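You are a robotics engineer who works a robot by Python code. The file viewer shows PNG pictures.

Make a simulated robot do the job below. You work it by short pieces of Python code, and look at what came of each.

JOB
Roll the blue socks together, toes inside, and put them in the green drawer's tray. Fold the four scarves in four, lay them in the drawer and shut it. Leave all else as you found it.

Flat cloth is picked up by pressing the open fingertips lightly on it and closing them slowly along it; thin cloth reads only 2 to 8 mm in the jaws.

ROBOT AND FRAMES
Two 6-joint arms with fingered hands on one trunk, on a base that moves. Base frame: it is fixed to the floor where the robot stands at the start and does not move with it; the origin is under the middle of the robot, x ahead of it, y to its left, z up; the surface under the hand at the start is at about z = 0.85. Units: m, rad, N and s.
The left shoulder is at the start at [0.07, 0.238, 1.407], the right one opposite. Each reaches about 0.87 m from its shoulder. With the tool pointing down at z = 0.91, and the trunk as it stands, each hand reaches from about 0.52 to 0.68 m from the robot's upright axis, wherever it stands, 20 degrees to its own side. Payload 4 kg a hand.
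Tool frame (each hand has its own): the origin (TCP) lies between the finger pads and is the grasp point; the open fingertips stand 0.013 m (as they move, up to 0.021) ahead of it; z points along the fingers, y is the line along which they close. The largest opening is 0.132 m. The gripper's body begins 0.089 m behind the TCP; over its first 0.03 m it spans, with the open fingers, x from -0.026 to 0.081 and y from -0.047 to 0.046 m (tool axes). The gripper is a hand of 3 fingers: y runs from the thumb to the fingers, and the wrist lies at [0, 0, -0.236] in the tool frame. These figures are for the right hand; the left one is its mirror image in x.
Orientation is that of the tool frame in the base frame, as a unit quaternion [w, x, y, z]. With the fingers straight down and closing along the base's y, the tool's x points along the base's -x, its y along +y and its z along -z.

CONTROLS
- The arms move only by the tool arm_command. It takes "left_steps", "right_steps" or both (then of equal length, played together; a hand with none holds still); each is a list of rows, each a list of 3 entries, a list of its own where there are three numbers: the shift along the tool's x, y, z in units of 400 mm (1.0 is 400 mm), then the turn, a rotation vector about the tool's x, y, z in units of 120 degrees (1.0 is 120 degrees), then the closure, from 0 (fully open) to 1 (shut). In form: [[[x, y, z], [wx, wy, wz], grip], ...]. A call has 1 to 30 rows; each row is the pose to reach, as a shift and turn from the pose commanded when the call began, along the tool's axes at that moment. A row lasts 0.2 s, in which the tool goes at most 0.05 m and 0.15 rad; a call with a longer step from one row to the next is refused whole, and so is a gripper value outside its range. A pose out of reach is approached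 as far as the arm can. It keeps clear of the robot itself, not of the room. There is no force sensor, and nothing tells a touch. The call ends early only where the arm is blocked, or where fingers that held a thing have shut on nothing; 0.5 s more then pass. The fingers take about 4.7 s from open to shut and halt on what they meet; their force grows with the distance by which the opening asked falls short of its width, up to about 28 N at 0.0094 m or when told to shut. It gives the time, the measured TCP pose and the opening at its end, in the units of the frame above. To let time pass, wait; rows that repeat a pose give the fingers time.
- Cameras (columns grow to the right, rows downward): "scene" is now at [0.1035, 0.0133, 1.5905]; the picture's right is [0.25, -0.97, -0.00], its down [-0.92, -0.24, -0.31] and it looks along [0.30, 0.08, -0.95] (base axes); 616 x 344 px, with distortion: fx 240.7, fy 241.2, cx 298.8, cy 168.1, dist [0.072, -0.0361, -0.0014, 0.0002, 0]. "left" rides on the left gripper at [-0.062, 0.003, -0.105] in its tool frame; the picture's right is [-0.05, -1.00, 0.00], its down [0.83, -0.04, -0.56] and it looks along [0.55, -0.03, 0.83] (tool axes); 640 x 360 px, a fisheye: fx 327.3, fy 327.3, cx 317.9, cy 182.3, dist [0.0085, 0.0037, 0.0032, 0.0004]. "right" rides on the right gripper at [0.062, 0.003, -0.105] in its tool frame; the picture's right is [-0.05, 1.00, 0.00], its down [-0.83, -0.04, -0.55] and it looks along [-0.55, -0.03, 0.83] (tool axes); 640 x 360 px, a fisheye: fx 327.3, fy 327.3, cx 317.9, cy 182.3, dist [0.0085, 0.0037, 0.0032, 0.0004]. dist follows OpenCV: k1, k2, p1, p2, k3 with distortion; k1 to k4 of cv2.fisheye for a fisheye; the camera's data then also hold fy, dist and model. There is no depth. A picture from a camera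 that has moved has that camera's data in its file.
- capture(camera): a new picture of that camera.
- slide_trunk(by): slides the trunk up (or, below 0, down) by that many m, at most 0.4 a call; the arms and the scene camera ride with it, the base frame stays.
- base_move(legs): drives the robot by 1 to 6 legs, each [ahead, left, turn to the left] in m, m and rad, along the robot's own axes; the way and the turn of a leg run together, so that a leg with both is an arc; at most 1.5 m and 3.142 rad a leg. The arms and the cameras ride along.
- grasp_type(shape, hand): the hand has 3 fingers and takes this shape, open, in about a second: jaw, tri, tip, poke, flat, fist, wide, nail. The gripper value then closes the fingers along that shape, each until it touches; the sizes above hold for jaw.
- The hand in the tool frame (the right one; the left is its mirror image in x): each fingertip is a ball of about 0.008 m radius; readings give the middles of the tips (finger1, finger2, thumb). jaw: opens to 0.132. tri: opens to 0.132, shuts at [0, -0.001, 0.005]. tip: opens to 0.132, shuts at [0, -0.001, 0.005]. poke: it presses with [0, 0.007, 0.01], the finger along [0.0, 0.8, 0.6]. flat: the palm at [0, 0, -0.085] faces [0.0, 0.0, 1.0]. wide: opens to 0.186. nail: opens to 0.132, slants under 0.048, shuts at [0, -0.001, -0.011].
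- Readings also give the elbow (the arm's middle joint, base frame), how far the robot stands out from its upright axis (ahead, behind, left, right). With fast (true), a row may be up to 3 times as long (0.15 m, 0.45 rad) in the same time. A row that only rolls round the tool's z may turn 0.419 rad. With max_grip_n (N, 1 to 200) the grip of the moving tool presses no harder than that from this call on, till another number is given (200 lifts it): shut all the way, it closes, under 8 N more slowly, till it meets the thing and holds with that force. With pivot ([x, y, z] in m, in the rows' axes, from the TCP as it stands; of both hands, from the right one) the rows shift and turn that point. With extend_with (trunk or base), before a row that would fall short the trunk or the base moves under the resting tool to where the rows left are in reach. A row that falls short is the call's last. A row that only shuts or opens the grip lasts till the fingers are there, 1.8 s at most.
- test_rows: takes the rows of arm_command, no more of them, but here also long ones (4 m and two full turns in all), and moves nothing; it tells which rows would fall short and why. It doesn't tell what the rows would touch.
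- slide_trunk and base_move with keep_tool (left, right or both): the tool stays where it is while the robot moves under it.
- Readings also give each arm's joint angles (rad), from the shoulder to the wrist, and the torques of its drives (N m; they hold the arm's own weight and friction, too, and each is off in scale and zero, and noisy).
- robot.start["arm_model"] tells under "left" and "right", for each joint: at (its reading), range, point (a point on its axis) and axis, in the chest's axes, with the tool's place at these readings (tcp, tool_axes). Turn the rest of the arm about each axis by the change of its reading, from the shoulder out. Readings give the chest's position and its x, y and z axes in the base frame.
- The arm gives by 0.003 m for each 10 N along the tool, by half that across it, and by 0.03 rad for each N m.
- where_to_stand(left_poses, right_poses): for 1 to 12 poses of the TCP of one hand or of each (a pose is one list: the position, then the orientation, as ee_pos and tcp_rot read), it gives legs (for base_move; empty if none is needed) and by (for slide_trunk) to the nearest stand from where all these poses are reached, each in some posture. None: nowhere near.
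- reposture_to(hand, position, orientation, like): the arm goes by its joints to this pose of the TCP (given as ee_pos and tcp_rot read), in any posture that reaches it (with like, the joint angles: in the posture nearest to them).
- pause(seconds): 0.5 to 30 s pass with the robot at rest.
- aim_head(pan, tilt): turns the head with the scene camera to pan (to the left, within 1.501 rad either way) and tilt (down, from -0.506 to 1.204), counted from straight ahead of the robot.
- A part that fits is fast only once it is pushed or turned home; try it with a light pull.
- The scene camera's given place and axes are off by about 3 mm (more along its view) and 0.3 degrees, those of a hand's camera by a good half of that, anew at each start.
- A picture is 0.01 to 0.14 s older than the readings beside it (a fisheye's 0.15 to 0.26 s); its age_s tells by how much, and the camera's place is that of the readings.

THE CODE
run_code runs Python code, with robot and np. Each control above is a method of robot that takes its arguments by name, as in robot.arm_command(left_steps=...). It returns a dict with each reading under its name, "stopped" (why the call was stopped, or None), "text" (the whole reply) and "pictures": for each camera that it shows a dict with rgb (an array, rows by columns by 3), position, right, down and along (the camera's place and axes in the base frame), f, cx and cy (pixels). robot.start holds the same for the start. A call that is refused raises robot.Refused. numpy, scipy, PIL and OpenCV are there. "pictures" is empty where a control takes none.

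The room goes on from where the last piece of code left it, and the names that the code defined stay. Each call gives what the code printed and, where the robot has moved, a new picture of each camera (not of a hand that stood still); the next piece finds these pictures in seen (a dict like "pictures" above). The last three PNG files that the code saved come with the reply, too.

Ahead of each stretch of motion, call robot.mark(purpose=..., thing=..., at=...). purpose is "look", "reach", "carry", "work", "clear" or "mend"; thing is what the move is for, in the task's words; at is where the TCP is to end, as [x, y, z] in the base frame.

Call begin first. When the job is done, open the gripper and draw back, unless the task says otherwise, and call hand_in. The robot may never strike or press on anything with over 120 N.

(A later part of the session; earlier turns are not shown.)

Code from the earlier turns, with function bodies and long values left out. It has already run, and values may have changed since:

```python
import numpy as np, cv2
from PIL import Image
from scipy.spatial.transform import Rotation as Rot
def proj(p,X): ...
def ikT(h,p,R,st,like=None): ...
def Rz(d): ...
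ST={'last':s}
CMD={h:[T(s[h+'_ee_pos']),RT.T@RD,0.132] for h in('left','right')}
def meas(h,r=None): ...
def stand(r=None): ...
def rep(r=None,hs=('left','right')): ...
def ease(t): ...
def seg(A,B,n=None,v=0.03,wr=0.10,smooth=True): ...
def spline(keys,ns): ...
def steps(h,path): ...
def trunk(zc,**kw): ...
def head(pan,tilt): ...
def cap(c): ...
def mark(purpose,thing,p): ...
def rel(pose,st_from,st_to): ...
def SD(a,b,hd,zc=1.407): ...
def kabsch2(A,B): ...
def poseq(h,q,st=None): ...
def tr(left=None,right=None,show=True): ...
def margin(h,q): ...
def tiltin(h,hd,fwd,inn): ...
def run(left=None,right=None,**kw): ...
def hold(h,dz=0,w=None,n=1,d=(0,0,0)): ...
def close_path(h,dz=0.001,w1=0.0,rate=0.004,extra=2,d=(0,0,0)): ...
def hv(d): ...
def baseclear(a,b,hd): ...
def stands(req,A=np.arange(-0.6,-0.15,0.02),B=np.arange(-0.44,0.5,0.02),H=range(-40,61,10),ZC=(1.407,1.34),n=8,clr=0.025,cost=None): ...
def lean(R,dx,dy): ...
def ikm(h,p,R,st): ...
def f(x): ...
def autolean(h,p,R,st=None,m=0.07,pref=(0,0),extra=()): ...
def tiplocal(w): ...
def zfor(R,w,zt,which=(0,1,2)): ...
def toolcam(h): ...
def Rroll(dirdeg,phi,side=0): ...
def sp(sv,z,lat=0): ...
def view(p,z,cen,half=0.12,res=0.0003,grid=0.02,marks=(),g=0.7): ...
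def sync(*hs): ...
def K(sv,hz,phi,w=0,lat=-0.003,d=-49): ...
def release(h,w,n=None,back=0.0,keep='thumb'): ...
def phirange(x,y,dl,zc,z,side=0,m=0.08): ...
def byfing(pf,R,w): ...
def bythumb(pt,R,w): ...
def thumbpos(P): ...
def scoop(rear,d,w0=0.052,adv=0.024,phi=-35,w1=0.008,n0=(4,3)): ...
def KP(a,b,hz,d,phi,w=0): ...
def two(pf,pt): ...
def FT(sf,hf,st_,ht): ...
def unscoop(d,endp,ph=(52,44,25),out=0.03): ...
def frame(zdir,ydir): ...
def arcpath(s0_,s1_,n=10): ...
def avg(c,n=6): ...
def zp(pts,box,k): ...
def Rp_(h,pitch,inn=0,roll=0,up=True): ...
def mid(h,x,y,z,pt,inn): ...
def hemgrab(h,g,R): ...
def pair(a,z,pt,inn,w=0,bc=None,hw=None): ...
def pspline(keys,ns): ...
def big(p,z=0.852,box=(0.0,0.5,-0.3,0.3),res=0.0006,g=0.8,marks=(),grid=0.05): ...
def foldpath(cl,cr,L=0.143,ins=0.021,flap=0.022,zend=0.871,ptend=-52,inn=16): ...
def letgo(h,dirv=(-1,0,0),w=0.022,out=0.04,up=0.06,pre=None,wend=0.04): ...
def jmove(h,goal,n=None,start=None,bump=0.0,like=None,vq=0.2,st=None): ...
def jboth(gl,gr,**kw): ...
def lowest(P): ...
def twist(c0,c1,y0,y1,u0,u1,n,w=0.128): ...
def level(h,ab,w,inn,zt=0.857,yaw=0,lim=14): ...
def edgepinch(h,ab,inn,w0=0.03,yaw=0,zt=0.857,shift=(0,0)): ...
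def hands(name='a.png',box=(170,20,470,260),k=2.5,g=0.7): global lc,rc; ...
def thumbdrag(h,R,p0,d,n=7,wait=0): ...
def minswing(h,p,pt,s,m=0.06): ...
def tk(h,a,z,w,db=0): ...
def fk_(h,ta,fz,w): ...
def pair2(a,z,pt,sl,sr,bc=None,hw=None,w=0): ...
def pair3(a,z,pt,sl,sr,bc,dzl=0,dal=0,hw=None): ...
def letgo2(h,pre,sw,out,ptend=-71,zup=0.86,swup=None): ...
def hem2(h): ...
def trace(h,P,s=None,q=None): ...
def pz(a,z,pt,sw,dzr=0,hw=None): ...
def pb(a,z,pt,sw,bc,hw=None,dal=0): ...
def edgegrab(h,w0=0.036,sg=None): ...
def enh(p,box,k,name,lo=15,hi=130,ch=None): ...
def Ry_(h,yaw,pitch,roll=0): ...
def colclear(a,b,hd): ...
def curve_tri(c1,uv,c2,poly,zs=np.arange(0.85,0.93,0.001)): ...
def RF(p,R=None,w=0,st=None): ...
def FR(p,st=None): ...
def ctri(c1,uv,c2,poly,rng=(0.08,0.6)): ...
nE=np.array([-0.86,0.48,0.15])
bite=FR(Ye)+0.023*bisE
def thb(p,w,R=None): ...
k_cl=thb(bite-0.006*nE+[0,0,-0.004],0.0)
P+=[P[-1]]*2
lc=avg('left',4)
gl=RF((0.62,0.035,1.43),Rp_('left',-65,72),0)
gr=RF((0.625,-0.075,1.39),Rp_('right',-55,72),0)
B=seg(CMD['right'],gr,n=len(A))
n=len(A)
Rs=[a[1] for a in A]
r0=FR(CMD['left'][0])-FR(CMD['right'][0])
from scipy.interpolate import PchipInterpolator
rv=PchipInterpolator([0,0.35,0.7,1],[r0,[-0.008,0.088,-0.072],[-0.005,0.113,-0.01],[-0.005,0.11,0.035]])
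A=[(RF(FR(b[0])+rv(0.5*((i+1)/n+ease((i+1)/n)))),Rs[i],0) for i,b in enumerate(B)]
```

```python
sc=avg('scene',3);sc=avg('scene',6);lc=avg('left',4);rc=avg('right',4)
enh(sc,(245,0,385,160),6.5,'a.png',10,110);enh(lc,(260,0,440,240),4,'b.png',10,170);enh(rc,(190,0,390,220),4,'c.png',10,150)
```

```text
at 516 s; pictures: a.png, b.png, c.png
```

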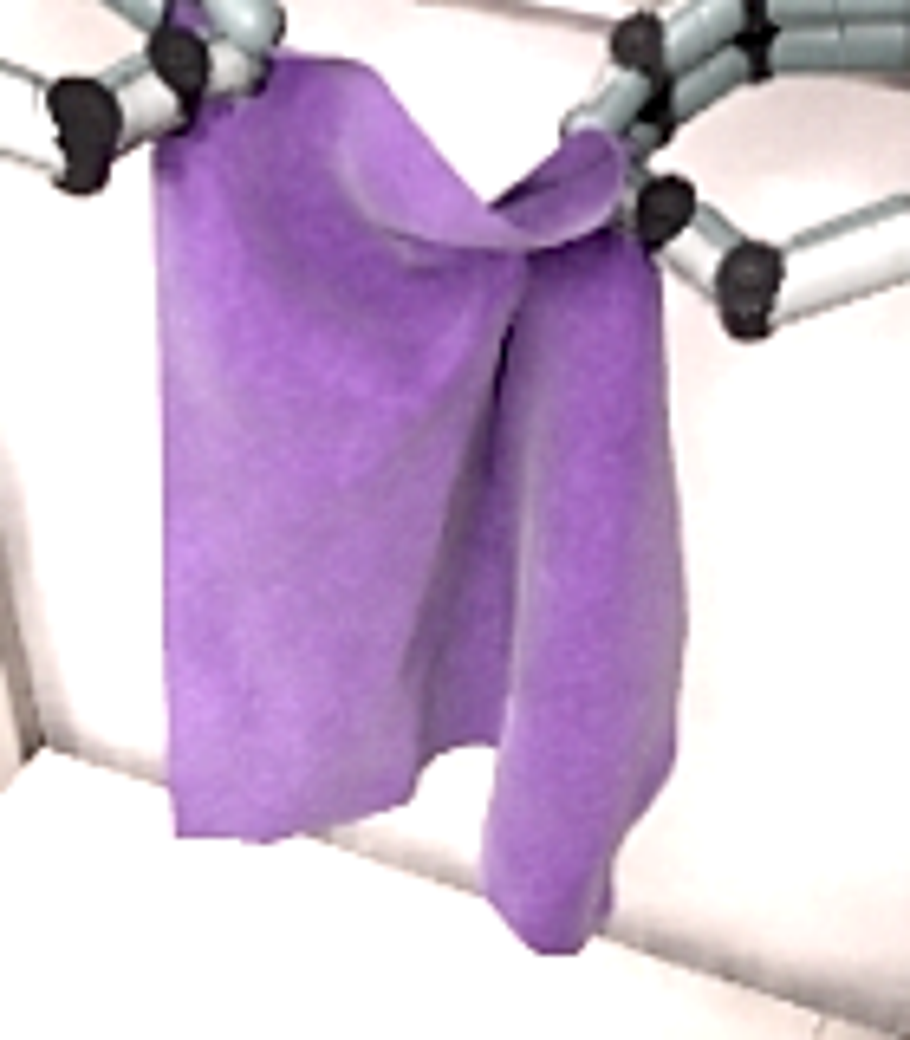

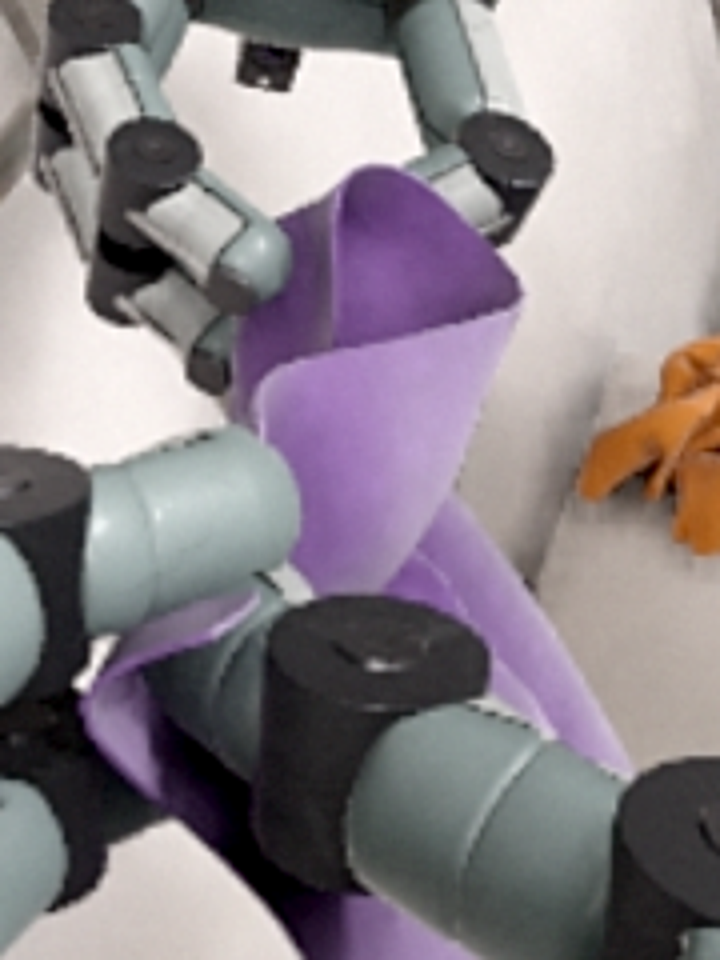

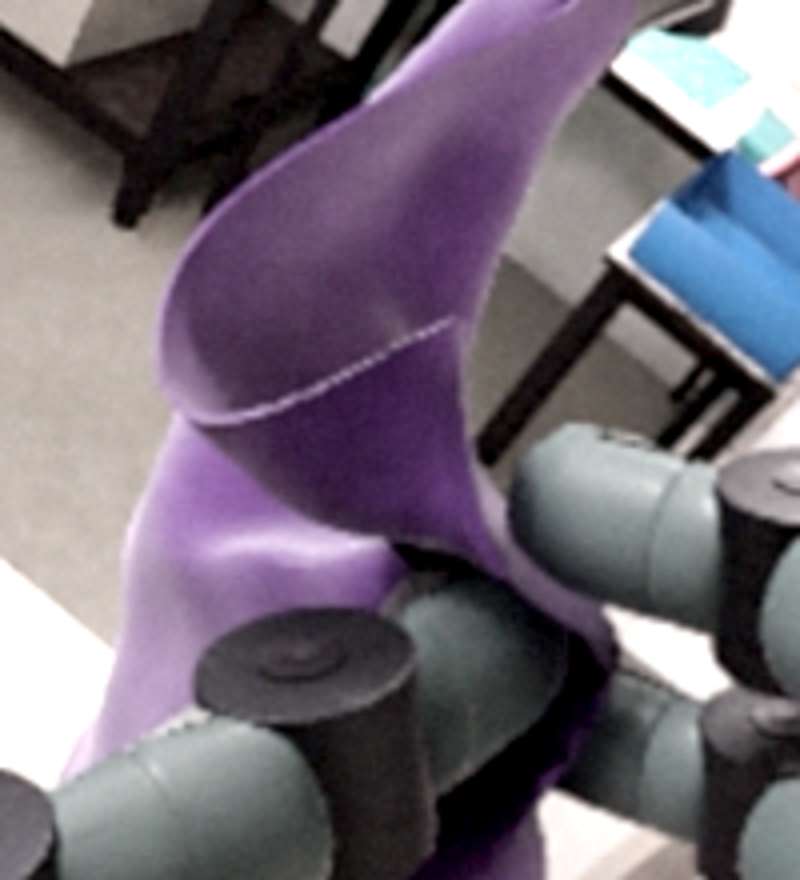

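```python
gl=RF((0.62,-0.01,1.465),Rp_('left',-65,72),0)
r1=RF((0.62,-0.095,1.375),Rp_('right',-60,72),0.03);r2=RF((0.605,-0.16,1.33),Rp_('right',-65,76),0.04)
gr=RF((0.56,-0.19,1.14),Rz(-22)@Rp_('right',-90,105),0.04)
B=spline([CMD['right'],r1,r2],[7,4]);B+=jmove('right',gr,start=r2,n=10)
A=seg(CMD['left'],gl,n=14)
trace('left',A);trace('right',B);print(steps('right',B),[FR(p).round(2).tolist() for p,R,w in B][10::2])
mark('clear','purple scarf',gr[0])
run(A,B)
```

```text
left 0.30/5 0.30/5 0.30/5 0.30/5 0.30/5 0.30/5 0.30/5 0.30/5 0.30/5 0.31/5 0.31/5 0.31/5 0.31/5 0.31/5
right 0.36/5 0.36/5 0.35/5 0.35/5 0.35/5 0.34/5 0.34/5 0.34/5 0.34/5 0.33/5 0.32/5 0.34/5 0.37/5 0.41/5 0.45/5 0.49/5 0.54/5 0.58/5 0.61/5 0.64/5 0.64/4
(np.float64(0.026), np.float64(0.091)) [[0.61, -0.16, 1.33], [0.6, -0.16, 1.3], [0.59, -0.16, 1.26], [0.58, -0.17, 1.22], [0.57, -0.18, 1.17], [0.56, -0.19, 1.14]]
t 521.8 stopped None stand -0.291 -0.330 25.0 z1.420
  left p [ 0.275  -0.0771  1.4646] err mm [-0.8 -1.2 -0.4] rot err [ 0.5 -0.1 -0.1] w 0.0 tipz [1.4739 1.454  1.4644] 
     q [1.103, -0.058, 0.0, 1.382, 1.23, -1.707, 0.452] tq [13.37, -0.48, 0.46, 5.2, 0.66, 0.8, 0.08]
  right p [ 0.2981 -0.2656  1.1413] err mm [ 0.5 -1.2  1.3] rot err [-0.1  0.2 -0.3] w 0.0379 tipz [1.1543 1.1316 1.1425] 
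     q [0.215, 0.377, 0.0, 1.257, 2.229, -1.326, -0.15] tq [9.69, 4.59, 0.31, 6.32, 0.81, -0.02, 0.01]
at 522 s; pictures: scene, right, left
```

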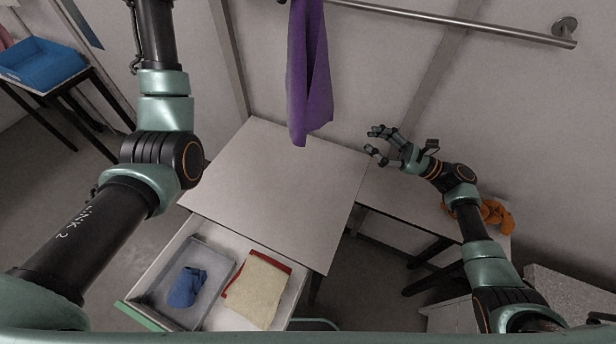

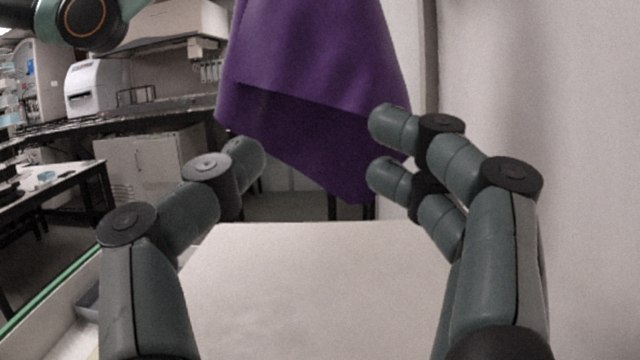

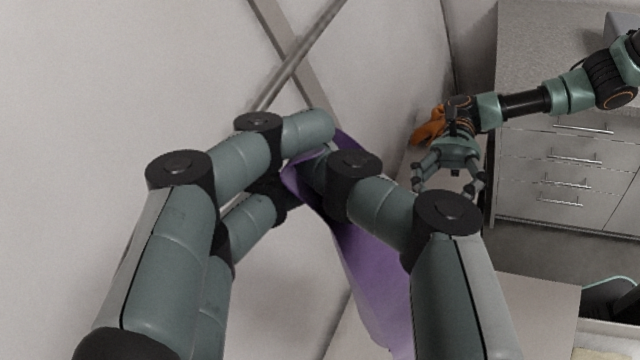

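```python
sc=avg('scene',3);sc=avg('scene',6);lc=avg('left',4);rc=avg('right',4)
enh(sc,(255,0,365,185),6,'a.png',10,110);enh(rc,(150,0,450,260),4,'c.png',10,150)
```

```text
at 523 s; pictures: a.png, c.png
```

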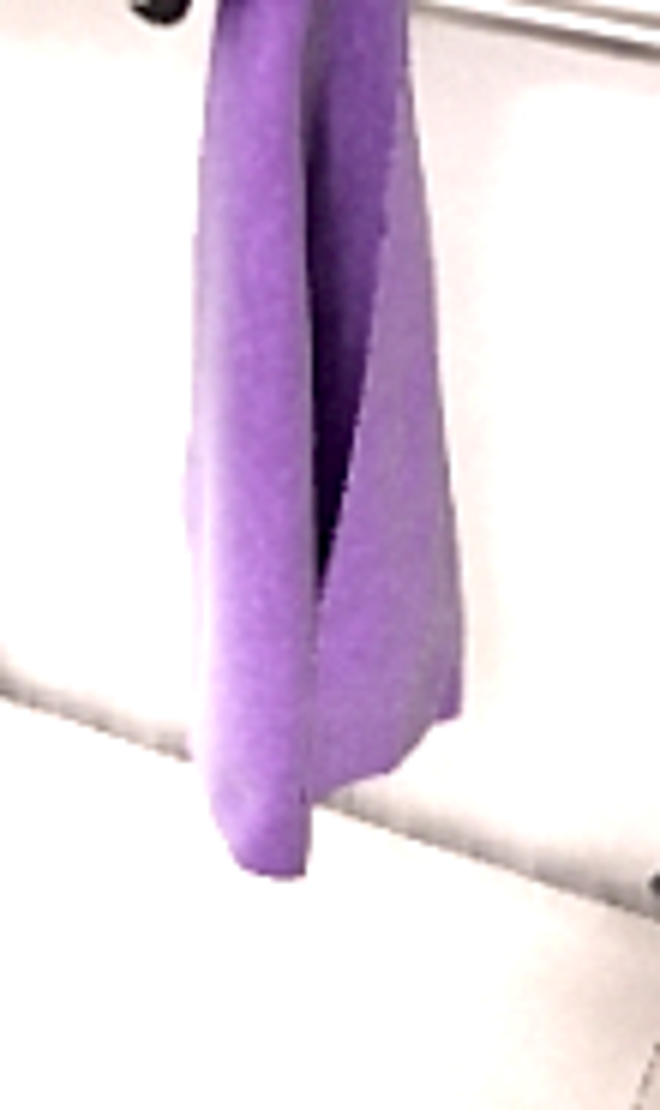

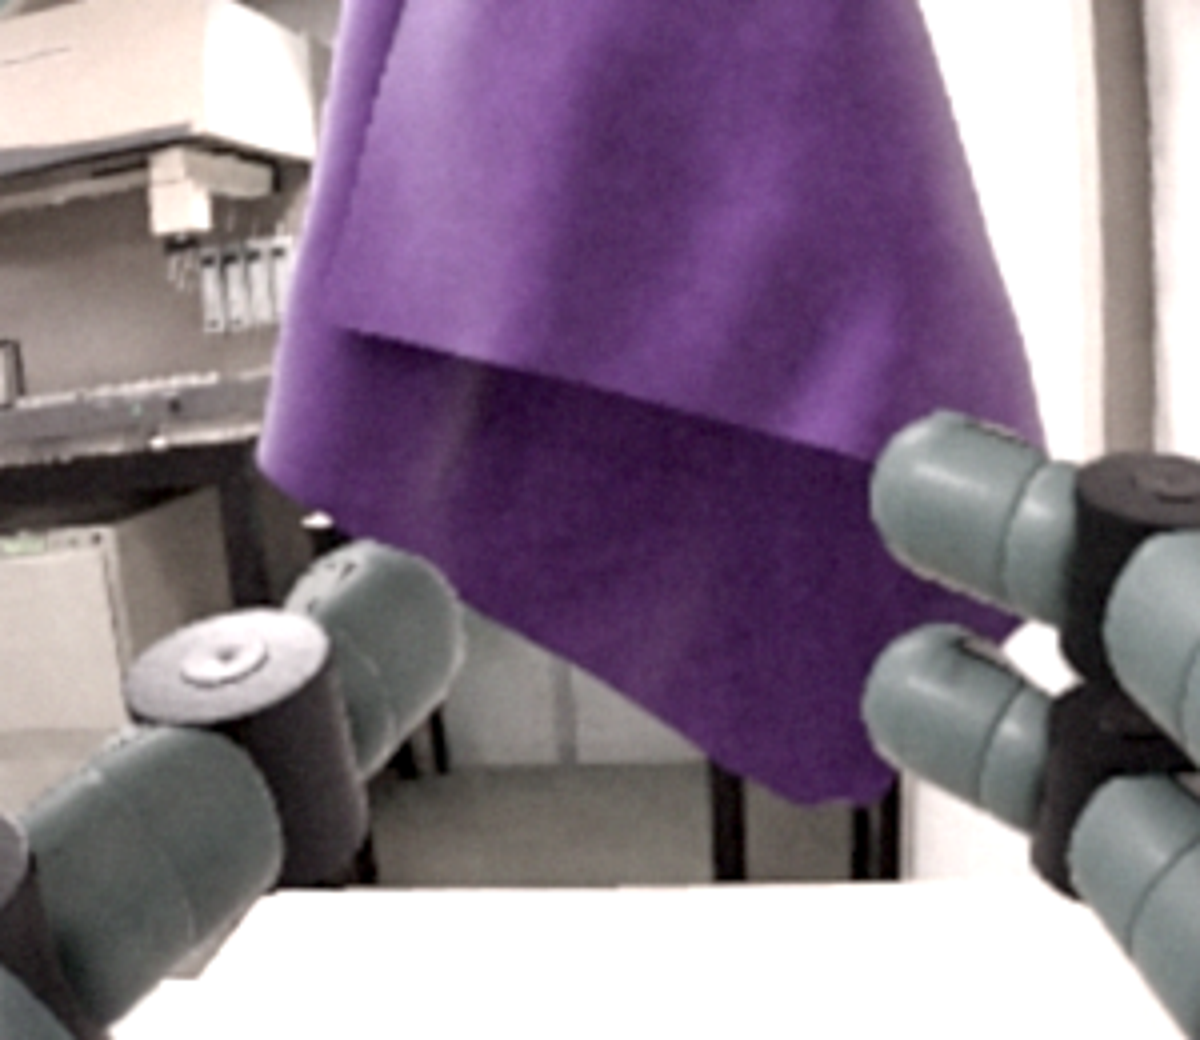

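```python
bs,br=(255,0,365,185),(150,0,450,260)
low_s=zp([(290,812),(312,805),(350,785),(390,770),(435,725),(462,715)],bs,6)
ver_s=zp([(290,812),(305,700),(320,605),(345,480),(375,320),(400,100)],bs,6)
E=[]
for u in zp([(332,325),(380,336),(430,348),(520,372),(620,395),(750,430),(860,460)],br,4):
    Y,e=ctri(rc,u,sc,low_s,(0.15,0.4));E.append(FR(Y));print('lower',FR(Y).round(4),e)
for u in zp([(345,230),(365,140),(385,60),(405,0)],br,4):
    Y,e=ctri(rc,u,sc,ver_s,(0.15,0.4));print('vert',FR(Y).round(4),e)
pl_s=zp([(215,820),(235,862),(270,880),(305,876),(310,800)],bs,6)
for u in zp([(258,465),(290,495),(335,520),(400,548)],br,4):
    Y,e=ctri(rc,u,sc,pl_s,(0.15,0.45));print('pleat hem',FR(Y).round(4),e)
print(FR(rc['position']));enh(sc,(285,90,345,150),15,'a.png',10,110)
```

```text
lower [ 0.5527 -0.0226  1.1748] 0.1
lower [ 0.5615 -0.0304  1.1715] 0.0
lower [ 0.57   -0.039   1.1682] 0.0
lower [ 0.5839 -0.0553  1.1623] 0.1
lower [ 0.6007 -0.0644  1.1567] 0.0
lower [ 0.6221 -0.0758  1.149 ] 0.1
lower [ 0.6369 -0.0914  1.1436] 0.1
vert [ 0.5584 -0.0125  1.1953] 0.2
vert [ 0.5638 -0.0148  1.2145] 0.1
vert [ 0.5688 -0.0171  1.2317] 0.1
vert [ 0.5735 -0.0188  1.2447] 0.1
pleat hem [0.5356 0.0001 1.1452] 0.0
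pleat hem [ 0.5413 -0.0101  1.1387] 0.0
pleat hem [0.5523 0.0049 1.1295] 0.1
pleat hem [0.5686 0.0149 1.119 ] 0.0
[ 0.5191 -0.3006  1.1741]
at 523 s; pictures: a.png
```

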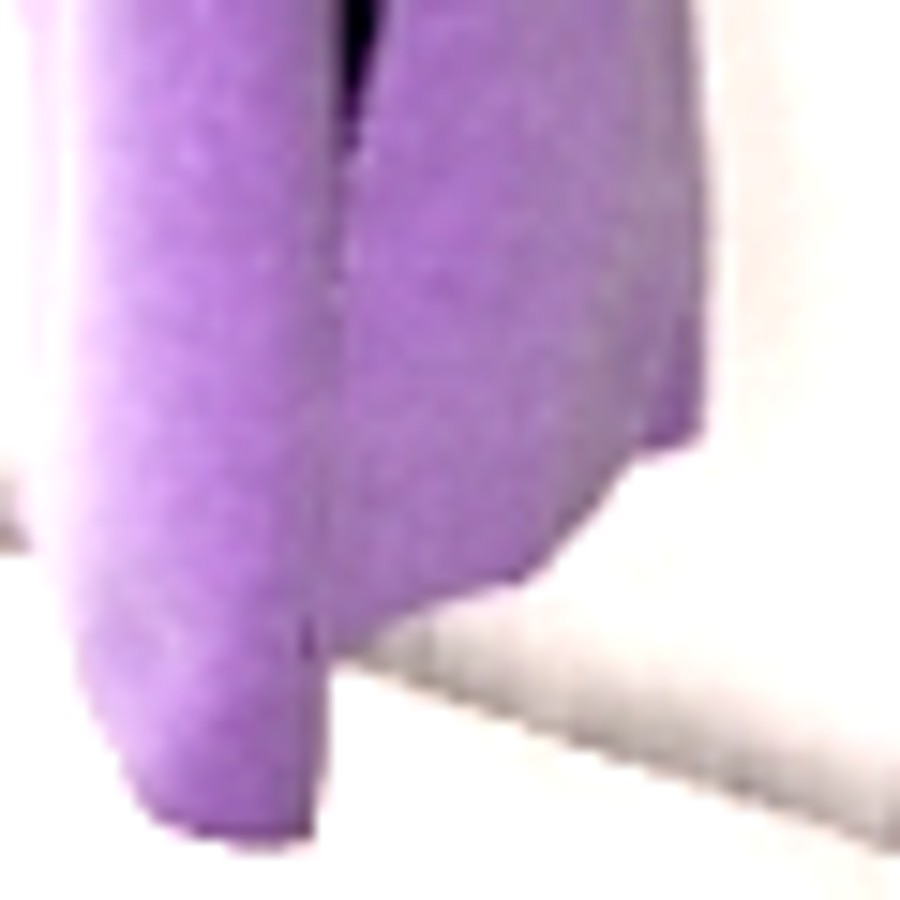

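```python
Bt=np.array([0.553,-0.022,1.175]);eL=np.array([0.66,-0.70,-0.27]);eV=np.array([0.27,0.085,0.96]);eL/=np.linalg.norm(eL);eV/=np.linalg.norm(eV)
def eqswing(R,top,side,h):
    n=np.cross(side,top)*(1 if h=='right' else -1);n/=np.linalg.norm(n);y=R[:,1]
    M=Rot.align_vectors([y],[n])[0].as_matrix();bis=M@(top+side);cam=R[:,0]*(1 if h=='right' else -1)
    return 45-np.degrees(np.arctan2(bis@cam,bis@R[:,2])),np.degrees(np.arccos(n@y))
pL=FR(meas('left')[0]);qL=np.array(ST['last']['left_joint angles']);qR=np.array(ST['last']['right_joint angles']);out=[]
for dl in (0,10,20,30):
  for x in (0.62,0.68):
    for y in (-0.01,-0.04,-0.07,-0.10):
      M=Rz(dl);ml=ikT('left',*RF((x,y,1.465),M@Rp_('left',-65,72))[:2],stand(),like=qL)[1]
      if ml<0.08: continue
      c=np.array([x,y,1.465])+M@(Bt+0.021*eL+0.018*eV-pL)
      for yaw in range(10,71,10):
        for pt in (25,35):
          R=Ry_('right',yaw,pt);q,mr,j=ikT('right',*RF(c,R)[:2],stand(),like=qR)
          if mr>0.08: es,an=eqswing(R,M@eV,M@eL,'right');out.append((round(es),round(an),dl,x,y,yaw,pt,round(float(ml),2),round(float(mr),2),q.round(2).tolist()))
for o in sorted(out)[:14]: print(o)
```

```text
(68, 60, 30, 0.68, -0.04, 30, 25, 0.12, 0.11, [0.16, -0.11, 0.0, 1.43, 2.2, -0.64, -2.19])
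(72, 55, 30, 0.68, -0.04, 30, 35, 0.12, 0.09, [0.24, -0.12, 0.0, 1.21, 2.5, -0.86, -2.49])
(75, 57, 10, 0.68, -0.1, 20, 25, 0.24, 0.16, [0.06, -0.09, 0.0, 1.55, 2.38, -0.52, -2.38])
(75, 57, 20, 0.68, -0.07, 30, 25, 0.19, 0.23, [0.13, -0.05, 0.0, 1.47, 2.24, -0.64, -2.17])
(75, 57, 30, 0.68, -0.04, 40, 25, 0.12, 0.27, [0.23, -0.03, 0.0, 1.35, 2.16, -0.79, -2.03])
(75, 57, 30, 0.68, -0.01, 40, 25, 0.29, 0.12, [0.23, -0.11, 0.0, 1.34, 2.11, -0.78, -2.05])
(79, 50, 10, 0.68, -0.1, 20, 35, 0.24, 0.15, [0.14, -0.09, 0.0, 1.35, 2.66, -0.76, -2.66])
(79, 50, 20, 0.68, -0.07, 30, 35, 0.19, 0.2, [0.21, -0.07, 0.0, 1.26, 2.52, -0.85, -2.45])
(79, 50, 30, 0.68, -0.04, 40, 35, 0.12, 0.22, [0.3, -0.06, 0.0, 1.13, 2.42, -0.98, -2.3])
(79, 50, 30, 0.68, -0.01, 40, 35, 0.29, 0.1, [0.31, -0.12, 0.0, 1.12, 2.39, -0.97, -2.33])
(83, 54, 0, 0.68, -0.1, 20, 25, 0.35, 0.11, [0.04, -0.11, 0.0, 1.57, 2.35, -0.52, -2.38])
(83, 54, 10, 0.62, -0.07, 30, 25, 0.19, 0.16, [-0.08, -0.09, 0.0, 1.7, 2.17, -0.64, -2.12])
(83, 54, 10, 0.68, -0.1, 30, 25, 0.24, 0.35, [0.11, 0.01, 0.0, 1.5, 2.29, -0.64, -2.15])
(83, 54, 10, 0.68, -0.07, 30, 25, 0.36, 0.19, [0.11, -0.07, 0.0, 1.49, 2.22, -0.64, -2.16])
at 523 s; pictures: none, as the robot has not moved
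```

```python
import inspect
rep()
```

```text
t 521.8 stopped None stand -0.291 -0.330 25.0 z1.420
  left p [ 0.275  -0.0771  1.4646] err mm [-0.8 -1.2 -0.4] rot err [ 0.5 -0.1 -0.1] w 0.0 tipz [1.4739 1.454  1.4644] 
     q [1.103, -0.058, 0.0, 1.382, 1.23, -1.707, 0.452] tq [13.37, -0.48, 0.46, 5.2, 0.66, 0.8, 0.08]
  right p [ 0.2981 -0.2656  1.1413] err mm [ 0.5 -1.2  1.3] rot err [-0.1  0.2 -0.3] w 0.0379 tipz [1.1543 1.1316 1.1425] 
     q [0.215, 0.377, 0.0, 1.257, 2.229, -1.326, -0.15] tq [9.69, 4.59, 0.31, 6.32, 0.81, -0.02, 0.01]
at 523 s; pictures: none, as the robot has not moved
```

```python
S=avg('scene',4);Lc=avg('left',4);Rc=avg('right',4)
Image.fromarray(S['rgb']).resize((1232,688),Image.BICUBIC).save('s.png');Image.fromarray(Lc['rgb']).resize((1280,720),Image.BICUBIC).save('l.png');Image.fromarray(Rc['rgb']).resize((1280,720),Image.BICUBIC).save('r.png')
```

```text
at 523 s; pictures: s.png, l.png, r.png
```

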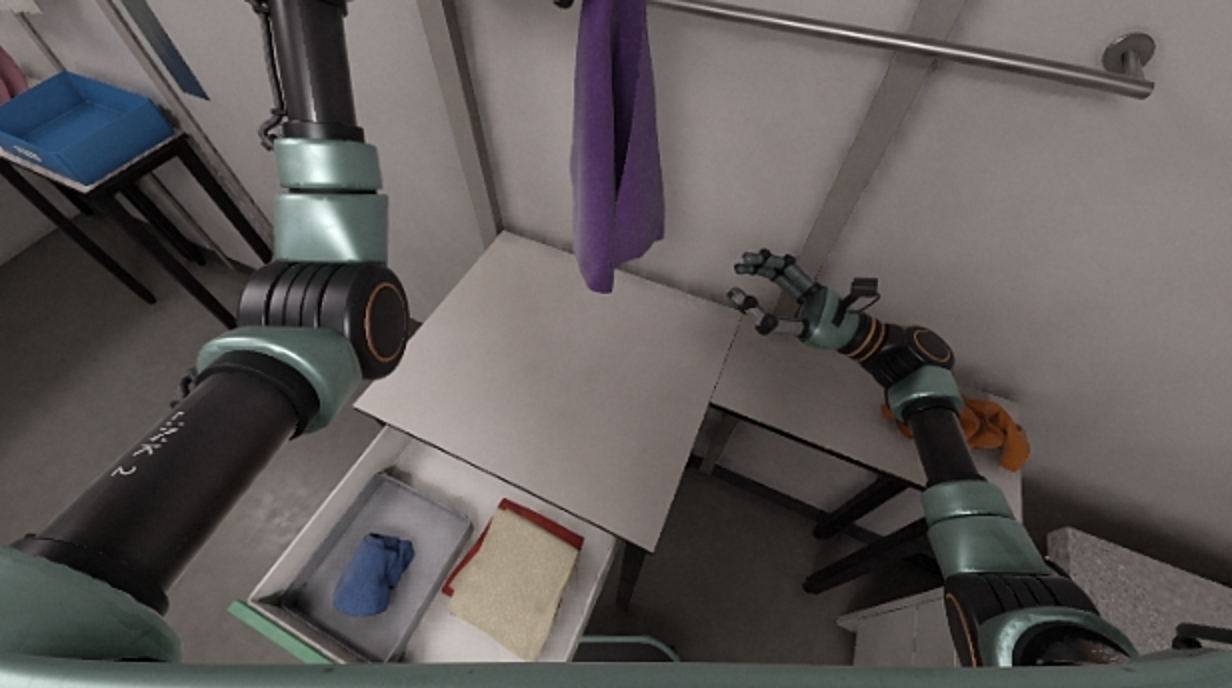

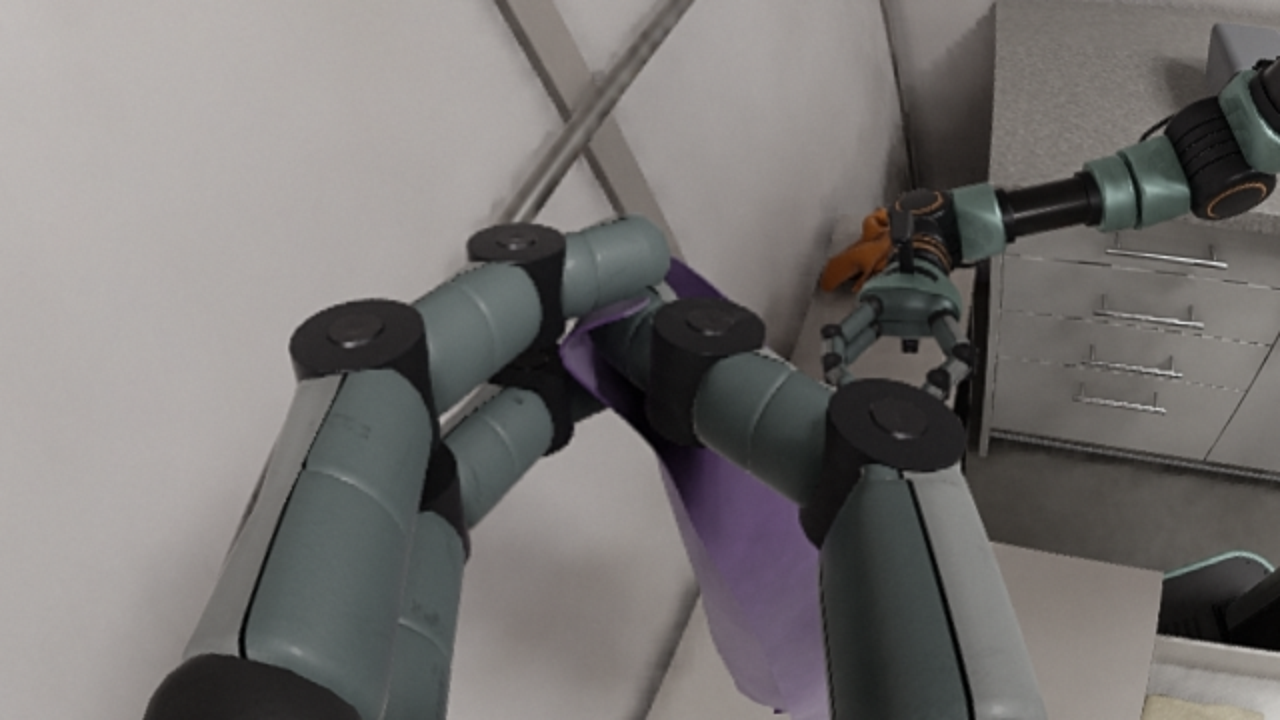

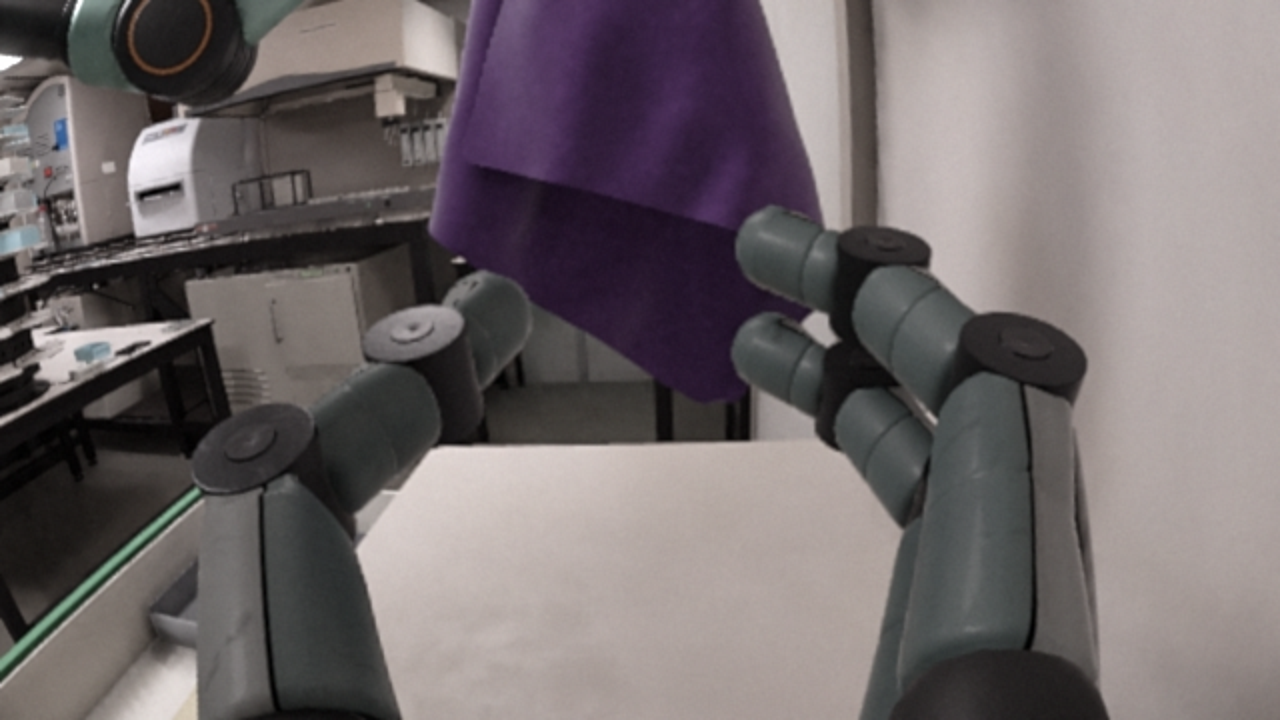

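```python
st=stand();print(st,Bt,eL,eV)
H0=np.array([0.62,-0.01,1.465])
qR=np.array(ST['last']['right_joint angles']);qL=np.array(ST['last']['left_joint angles'])
out=[]
for (hx,hy,yw) in [(0.68,-0.07,20),(0.68,-0.07,0),(0.70,-0.09,20),(0.70,-0.09,35),(0.66,-0.07,10),(0.72,-0.07,35),(0.72,-0.07,50),(0.72,-0.10,0),(0.72,-0.10,-20)]:
    L=RF((hx,hy,1.465),Rz(yw)@Rp_('left',-65,72));ql,ml,_=ikT('left',L[0],L[1],st,like=qL)
    M=Rz(yw);b=np.array([hx,hy,1.465])+M@(Bt-H0);l=M@eL;v=M@eV;g=b+0.021*l+0.018*v
    best=[]
    for yaw in (0,15,30,45):
        for pt in (15,25,35,45):
            for ro in (-20,0,20,40,60):
                R=Ry_('right',yaw,pt,ro);G=RF(g,R);q,m,j=ikT('right',G[0],G[1],st,like=qR)
                if q is None or m<0.08 or q[5]>0: continue
                es,ang=eqswing(R,v,l,'right');best.append((round(ang),round(es),yaw,pt,ro,round(m,2),j))
    best.sort();print((hx,hy,yw),'L %.2f'%ml,'tableA',np.round(L[0],3),best[:6])
```

```text
(np.float64(-0.2905303310210084), np.float64(-0.3301124027676852), np.float64(0.43695928955407787), np.float64(1.4197)) [ 0.553 -0.022  1.175] [ 0.6605 -0.7005 -0.2702] [0.2698 0.0849 0.9592]
(0.68, -0.07, 20) L 0.19 tableA [ 0.355 -0.106  1.465] [(22, 74, 30, 45, 40, np.float64(0.17), 1), (28, 86, 45, 45, 20, np.float64(0.28), 4), (29, 68, 30, 35, 40, np.float64(0.2), 1), (29, 78, 30, 45, 20, np.float64(0.17), 1), (30, 71, 30, 45, 60, np.float64(0.17), 1), (31, 81, 45, 45, 40, np.float64(0.28), 4)]
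(0.68, -0.07, 0) L 0.46 tableA [ 0.355 -0.106  1.465] [(29, 88, 30, 45, 20, np.float64(0.1), 1), (31, 101, 45, 45, 0, np.float64(0.28), 1), (34, 93, 30, 45, 0, np.float64(0.1), 1), (35, 83, 30, 45, 40, np.float64(0.1), 1), (35, 95, 45, 45, 20, np.float64(0.28), 1), (37, 106, 45, 45, -20, np.float64(0.28), 6)]
(0.7, -0.09, 20) L 0.17 tableA [ 0.382 -0.115  1.465] [(21, 58, 15, 35, 60, np.float64(0.08), 1), (22, 74, 30, 45, 40, np.float64(0.14), 4), (25, 61, 15, 35, 40, np.float64(0.08), 1), (28, 86, 45, 45, 20, np.float64(0.25), 4), (29, 68, 30, 35, 40, np.float64(0.29), 1), (29, 78, 30, 45, 20, np.float64(0.14), 4)]
(0.7, -0.09, 35) L -0.17 tableA [ 0.382 -0.115  1.465] [(11, 53, 15, 35, 60, np.float64(0.09), 4), (15, 44, 15, 25, 60, np.float64(0.11), 1), (16, 66, 30, 45, 60, np.float64(0.12), 4), (19, 68, 30, 45, 40, np.float64(0.12), 4), (20, 35, 15, 15, 60, np.float64(0.1), 1), (21, 58, 30, 35, 60, np.float64(0.27), 4)]
(0.66, -0.07, 10) L 0.30 tableA [ 0.337 -0.114  1.465] [(27, 83, 30, 45, 20, np.float64(0.12), 1), (28, 79, 30, 45, 40, np.float64(0.12), 1), (30, 90, 45, 45, 20, np.float64(0.27), 1), (32, 96, 45, 45, 0, np.float64(0.27), 1), (35, 73, 30, 35, 40, np.float64(0.15), 1), (36, 79, 30, 35, 20, np.float64(0.15), 1)]
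(0.72, -0.07, 35) L 0.00 tableA [ 0.391 -0.089  1.465] [(16, 66, 30, 45, 60, np.float64(0.12), 4), (19, 68, 30, 45, 40, np.float64(0.12), 4), (21, 58, 30, 35, 60, np.float64(0.28), 4), (25, 61, 30, 35, 40, np.float64(0.28), 4), (26, 49, 30, 25, 60, np.float64(0.28), 1), (29, 68, 45, 35, 40, np.float64(0.4), 4)]
(0.72, -0.07, 50) L -0.37 tableA [ 0.391 -0.089  1.465] [(11, 53, 30, 35, 60, np.float64(0.26), 4), (15, 44, 30, 25, 60, np.float64(0.32), 1), (20, 35, 30, 15, 60, np.float64(0.33), 1), (21, 58, 45, 35, 60, np.float64(0.34), 3), (25, 61, 45, 35, 40, np.float64(0.34), 3), (26, 49, 45, 25, 60, np.float64(0.57), 1)]
(0.72, -0.1, 0) L -0.08 tableA [ 0.404 -0.116  1.465] [(29, 88, 30, 45, 20, np.float64(0.13), 4), (31, 101, 45, 45, 0, np.float64(0.25), 4), (34, 93, 30, 45, 0, np.float64(0.13), 4), (35, 83, 30, 45, 40, np.float64(0.13), 4), (35, 95, 45, 45, 20, np.float64(0.25), 4), (37, 106, 45, 45, -20, np.float64(0.24), 6)]
(0.72, -0.1, -20) L -9.00 tableA [ 0.404 -0.116  1.465] [(29, 116, 45, 45, -20, np.float64(0.23), 6), (31, 103, 30, 45, 0, np.float64(0.15), 4), (34, 111, 45, 45, 0, np.float64(0.27), 4), (38, 98, 30, 45, 20, np.float64(0.15), 4), (38, 120, 45, 35, -20, np.float64(0.4), 1), (41, 104, 30, 35, 0, np.float64(0.19), 1)]
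at 523 s; pictures: none, as the robot has not moved
```

```python
H1=np.array([0.68,-0.07,1.465]);M=Rz(20);B1=H1+M@(Bt-H0);eL1=M@eL;eV1=M@eV;g1=B1+0.021*eL1+0.018*eV1;n1=np.cross(eL1,eV1);n1/=np.linalg.norm(n1)
RE=Ry_('right',30,38,45);print(eqswing(RE,eV1,eL1,'right'),B1,g1,n1)
pre=RF(g1-0.075*RE[:,2]+[0,0,-0.015]+0.012*RE[:,1],RE,0.04)
GL=RF(H1,Rz(20)@Rp_('left',-65,72),0)
PL=seg(CMD['left'],GL,n=14)
PR=jmove('right',pre,like=ikT('right',pre[0],pre[1],stand())[0]);print(len(PR))
PR=jmove('right',pre,n=max(16,len(PR)),like=ikT('right',pre[0],pre[1],stand())[0])
trace('left',PL);trace('right',PR);print(np.round([FR(p[0]) for p in PR],3));print(steps('left',PL),steps('right',PR),tr(PL,PR))
G=RF(g1,RE,0.04);print(ikT('right',G[0],G[1],stand()))
```

```text
(np.float64(68.77067132344749), np.float64(27.22078206952028)) [ 0.6211 -0.1042  1.175 ] [ 0.6433 -0.1102  1.1866] [-0.3719 -0.8947  0.2475]
12
left 0.32/5 0.33/5 0.35/5 0.36/5 0.38/5 0.40/5 0.42/1 0.38/1 0.34/1 0.30/1 0.26/1 0.23/1 0.21/1 0.19/1
right 0.62/4 0.60/4 0.58/4 0.55/4 0.51/4 0.48/4 0.45/4 0.41/4 0.37/4 0.34/4 0.30/4 0.27/4 0.24/4 0.22/4 0.20/4 0.18/4
[[ 0.562 -0.187  1.141]
 [ 0.563 -0.183  1.142]
 [ 0.565 -0.18   1.144]
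 [ 0.567 -0.176  1.145]
 [ 0.57  -0.172  1.146]
 [ 0.572 -0.169  1.147]
 [ 0.575 -0.166  1.148]
 [ 0.577 -0.163  1.147]
 [ 0.58  -0.16   1.147]
 [ 0.582 -0.158  1.145]
 [ 0.584 -0.156  1.144]
 [ 0.587 -0.154  1.141]
 [ 0.588 -0.153  1.139]
 [ 0.59  -0.152  1.136]
 [ 0.591 -0.151  1.134]
 [ 0.592 -0.15   1.132]]
(np.float64(0.0075), np.float64(0.031)) (np.float64(0.0045), np.float64(0.105)) True
(array([ 0.2366, -0.0739,  0.    ,  1.1873,  2.5827, -0.9301, -1.7286]), np.float64(0.18826180024169234), 1)
at 523 s; pictures: scene
```

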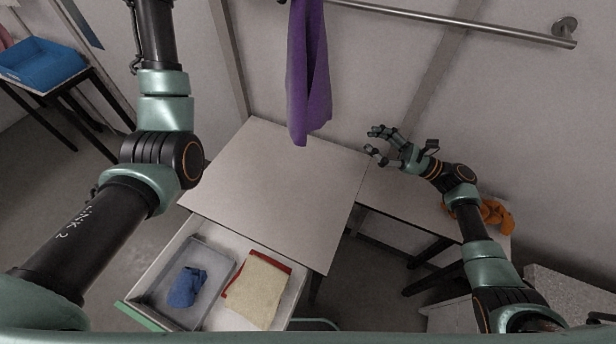

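```python
mark('reach','side corner of the purple scarf',RF(g1))
run(PL,PR)
import time;time.sleep(1.5)
S=avg('scene',4);Rc=avg('right',4)
print(proj(S,RF(B1)),proj(Rc,RF(B1)))
enh(S,(260,20,440,200),5,'s.png',10,170);enh(Rc,(0,0,640,360),2,'r.png',5,170)
```

```text
t 526.2 stopped None stand -0.291 -0.330 25.0 z1.420
  left p [ 0.3541 -0.1068  1.4642] err mm [-1.1 -1.1 -0.8] rot err [ 0.4 -0.1  0.1] w 0.0 tipz [1.4735 1.4537 1.463 ] 
     q [1.075, -0.274, 0.0, 1.412, 0.738, -1.485, 0.565] tq [12.81, -2.28, 0.44, 5.82, 0.59, 0.86, 0.02]
  right p [ 0.3091 -0.2165  1.1326] err mm [ 0.1 -1.2  0.5] rot err [-0.3  0.3  0.1] w 0.0379 tipz [1.158  1.1455 1.1187] 
     q [0.101, 0.016, 0.0, 1.196, 2.679, -1.058, -1.763] tq [9.13, -0.69, 0.16, 6.44, 0.35, -0.63, -0.02]
[[337.6234 114.281 ]] [[284.5705  68.7696]]
at 530 s; pictures: scene, right, left, s.png, r.png
```

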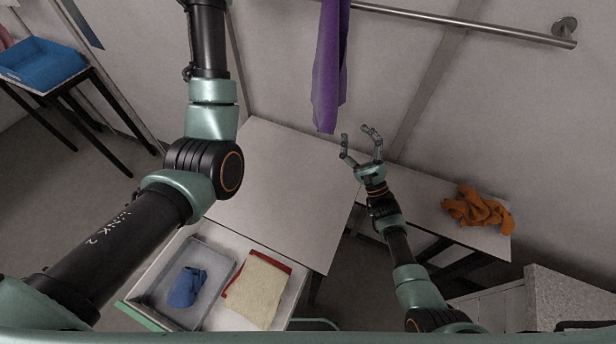

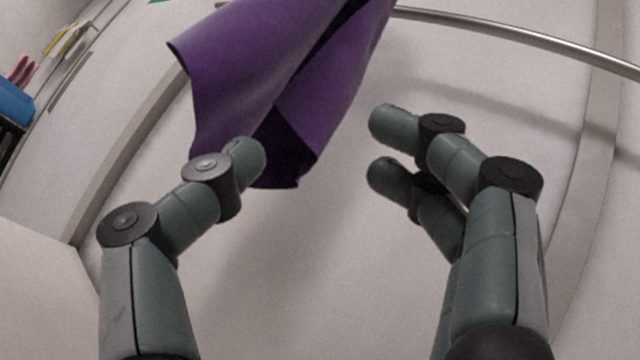

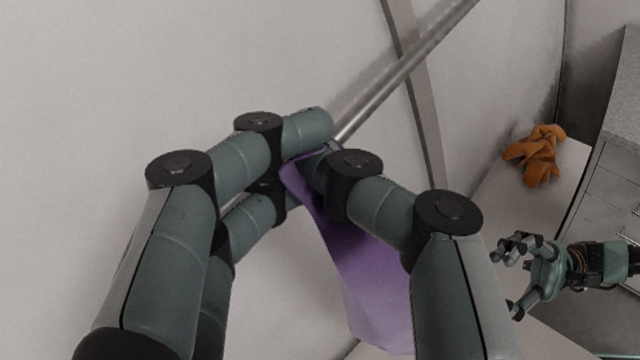

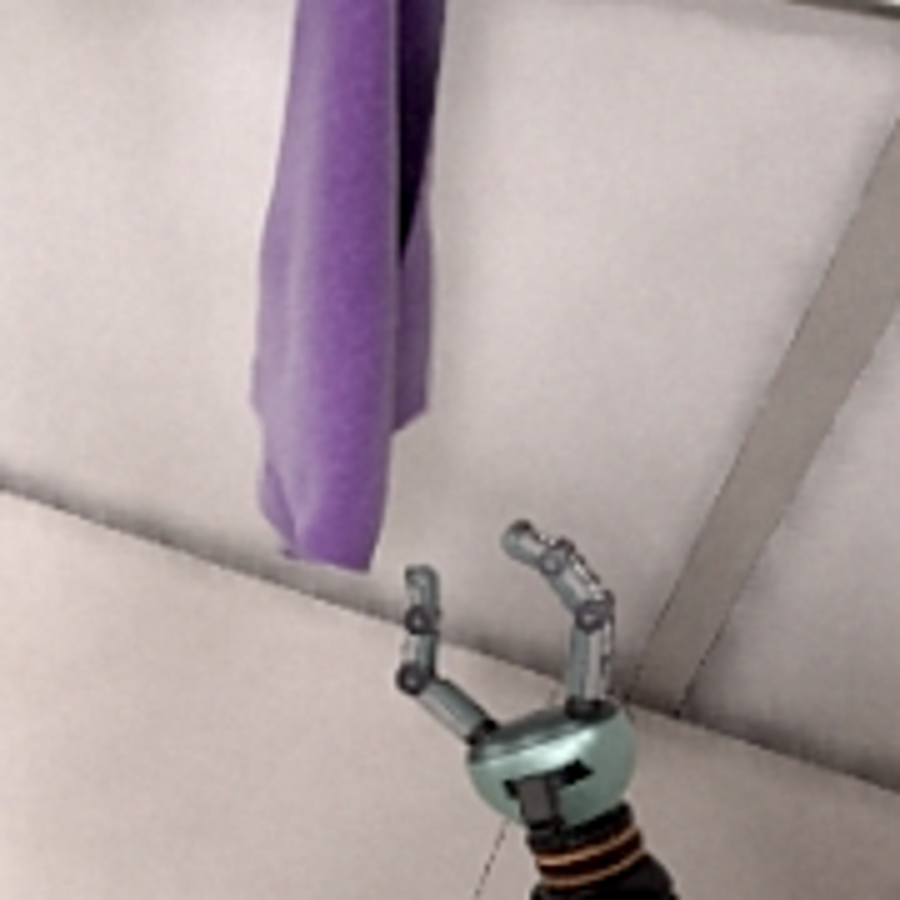

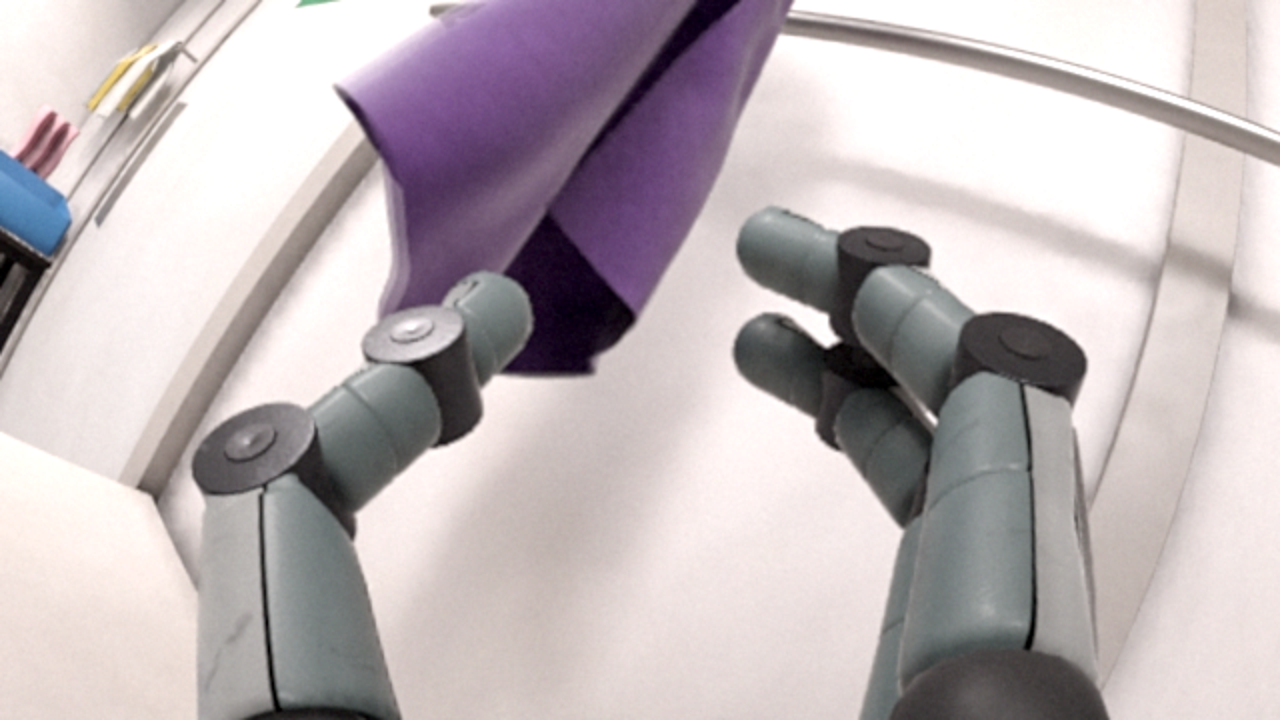

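```python
S=avg('scene',6);Rc=avg('right',6)
bs=(300,60,370,150);br=(150,0,410,200)
enh(S,bs,10,'s.png',10,150);enh(Rc,br,4.5,'r.png',5,120)
```

```text
at 530 s; pictures: s.png, r.png
```

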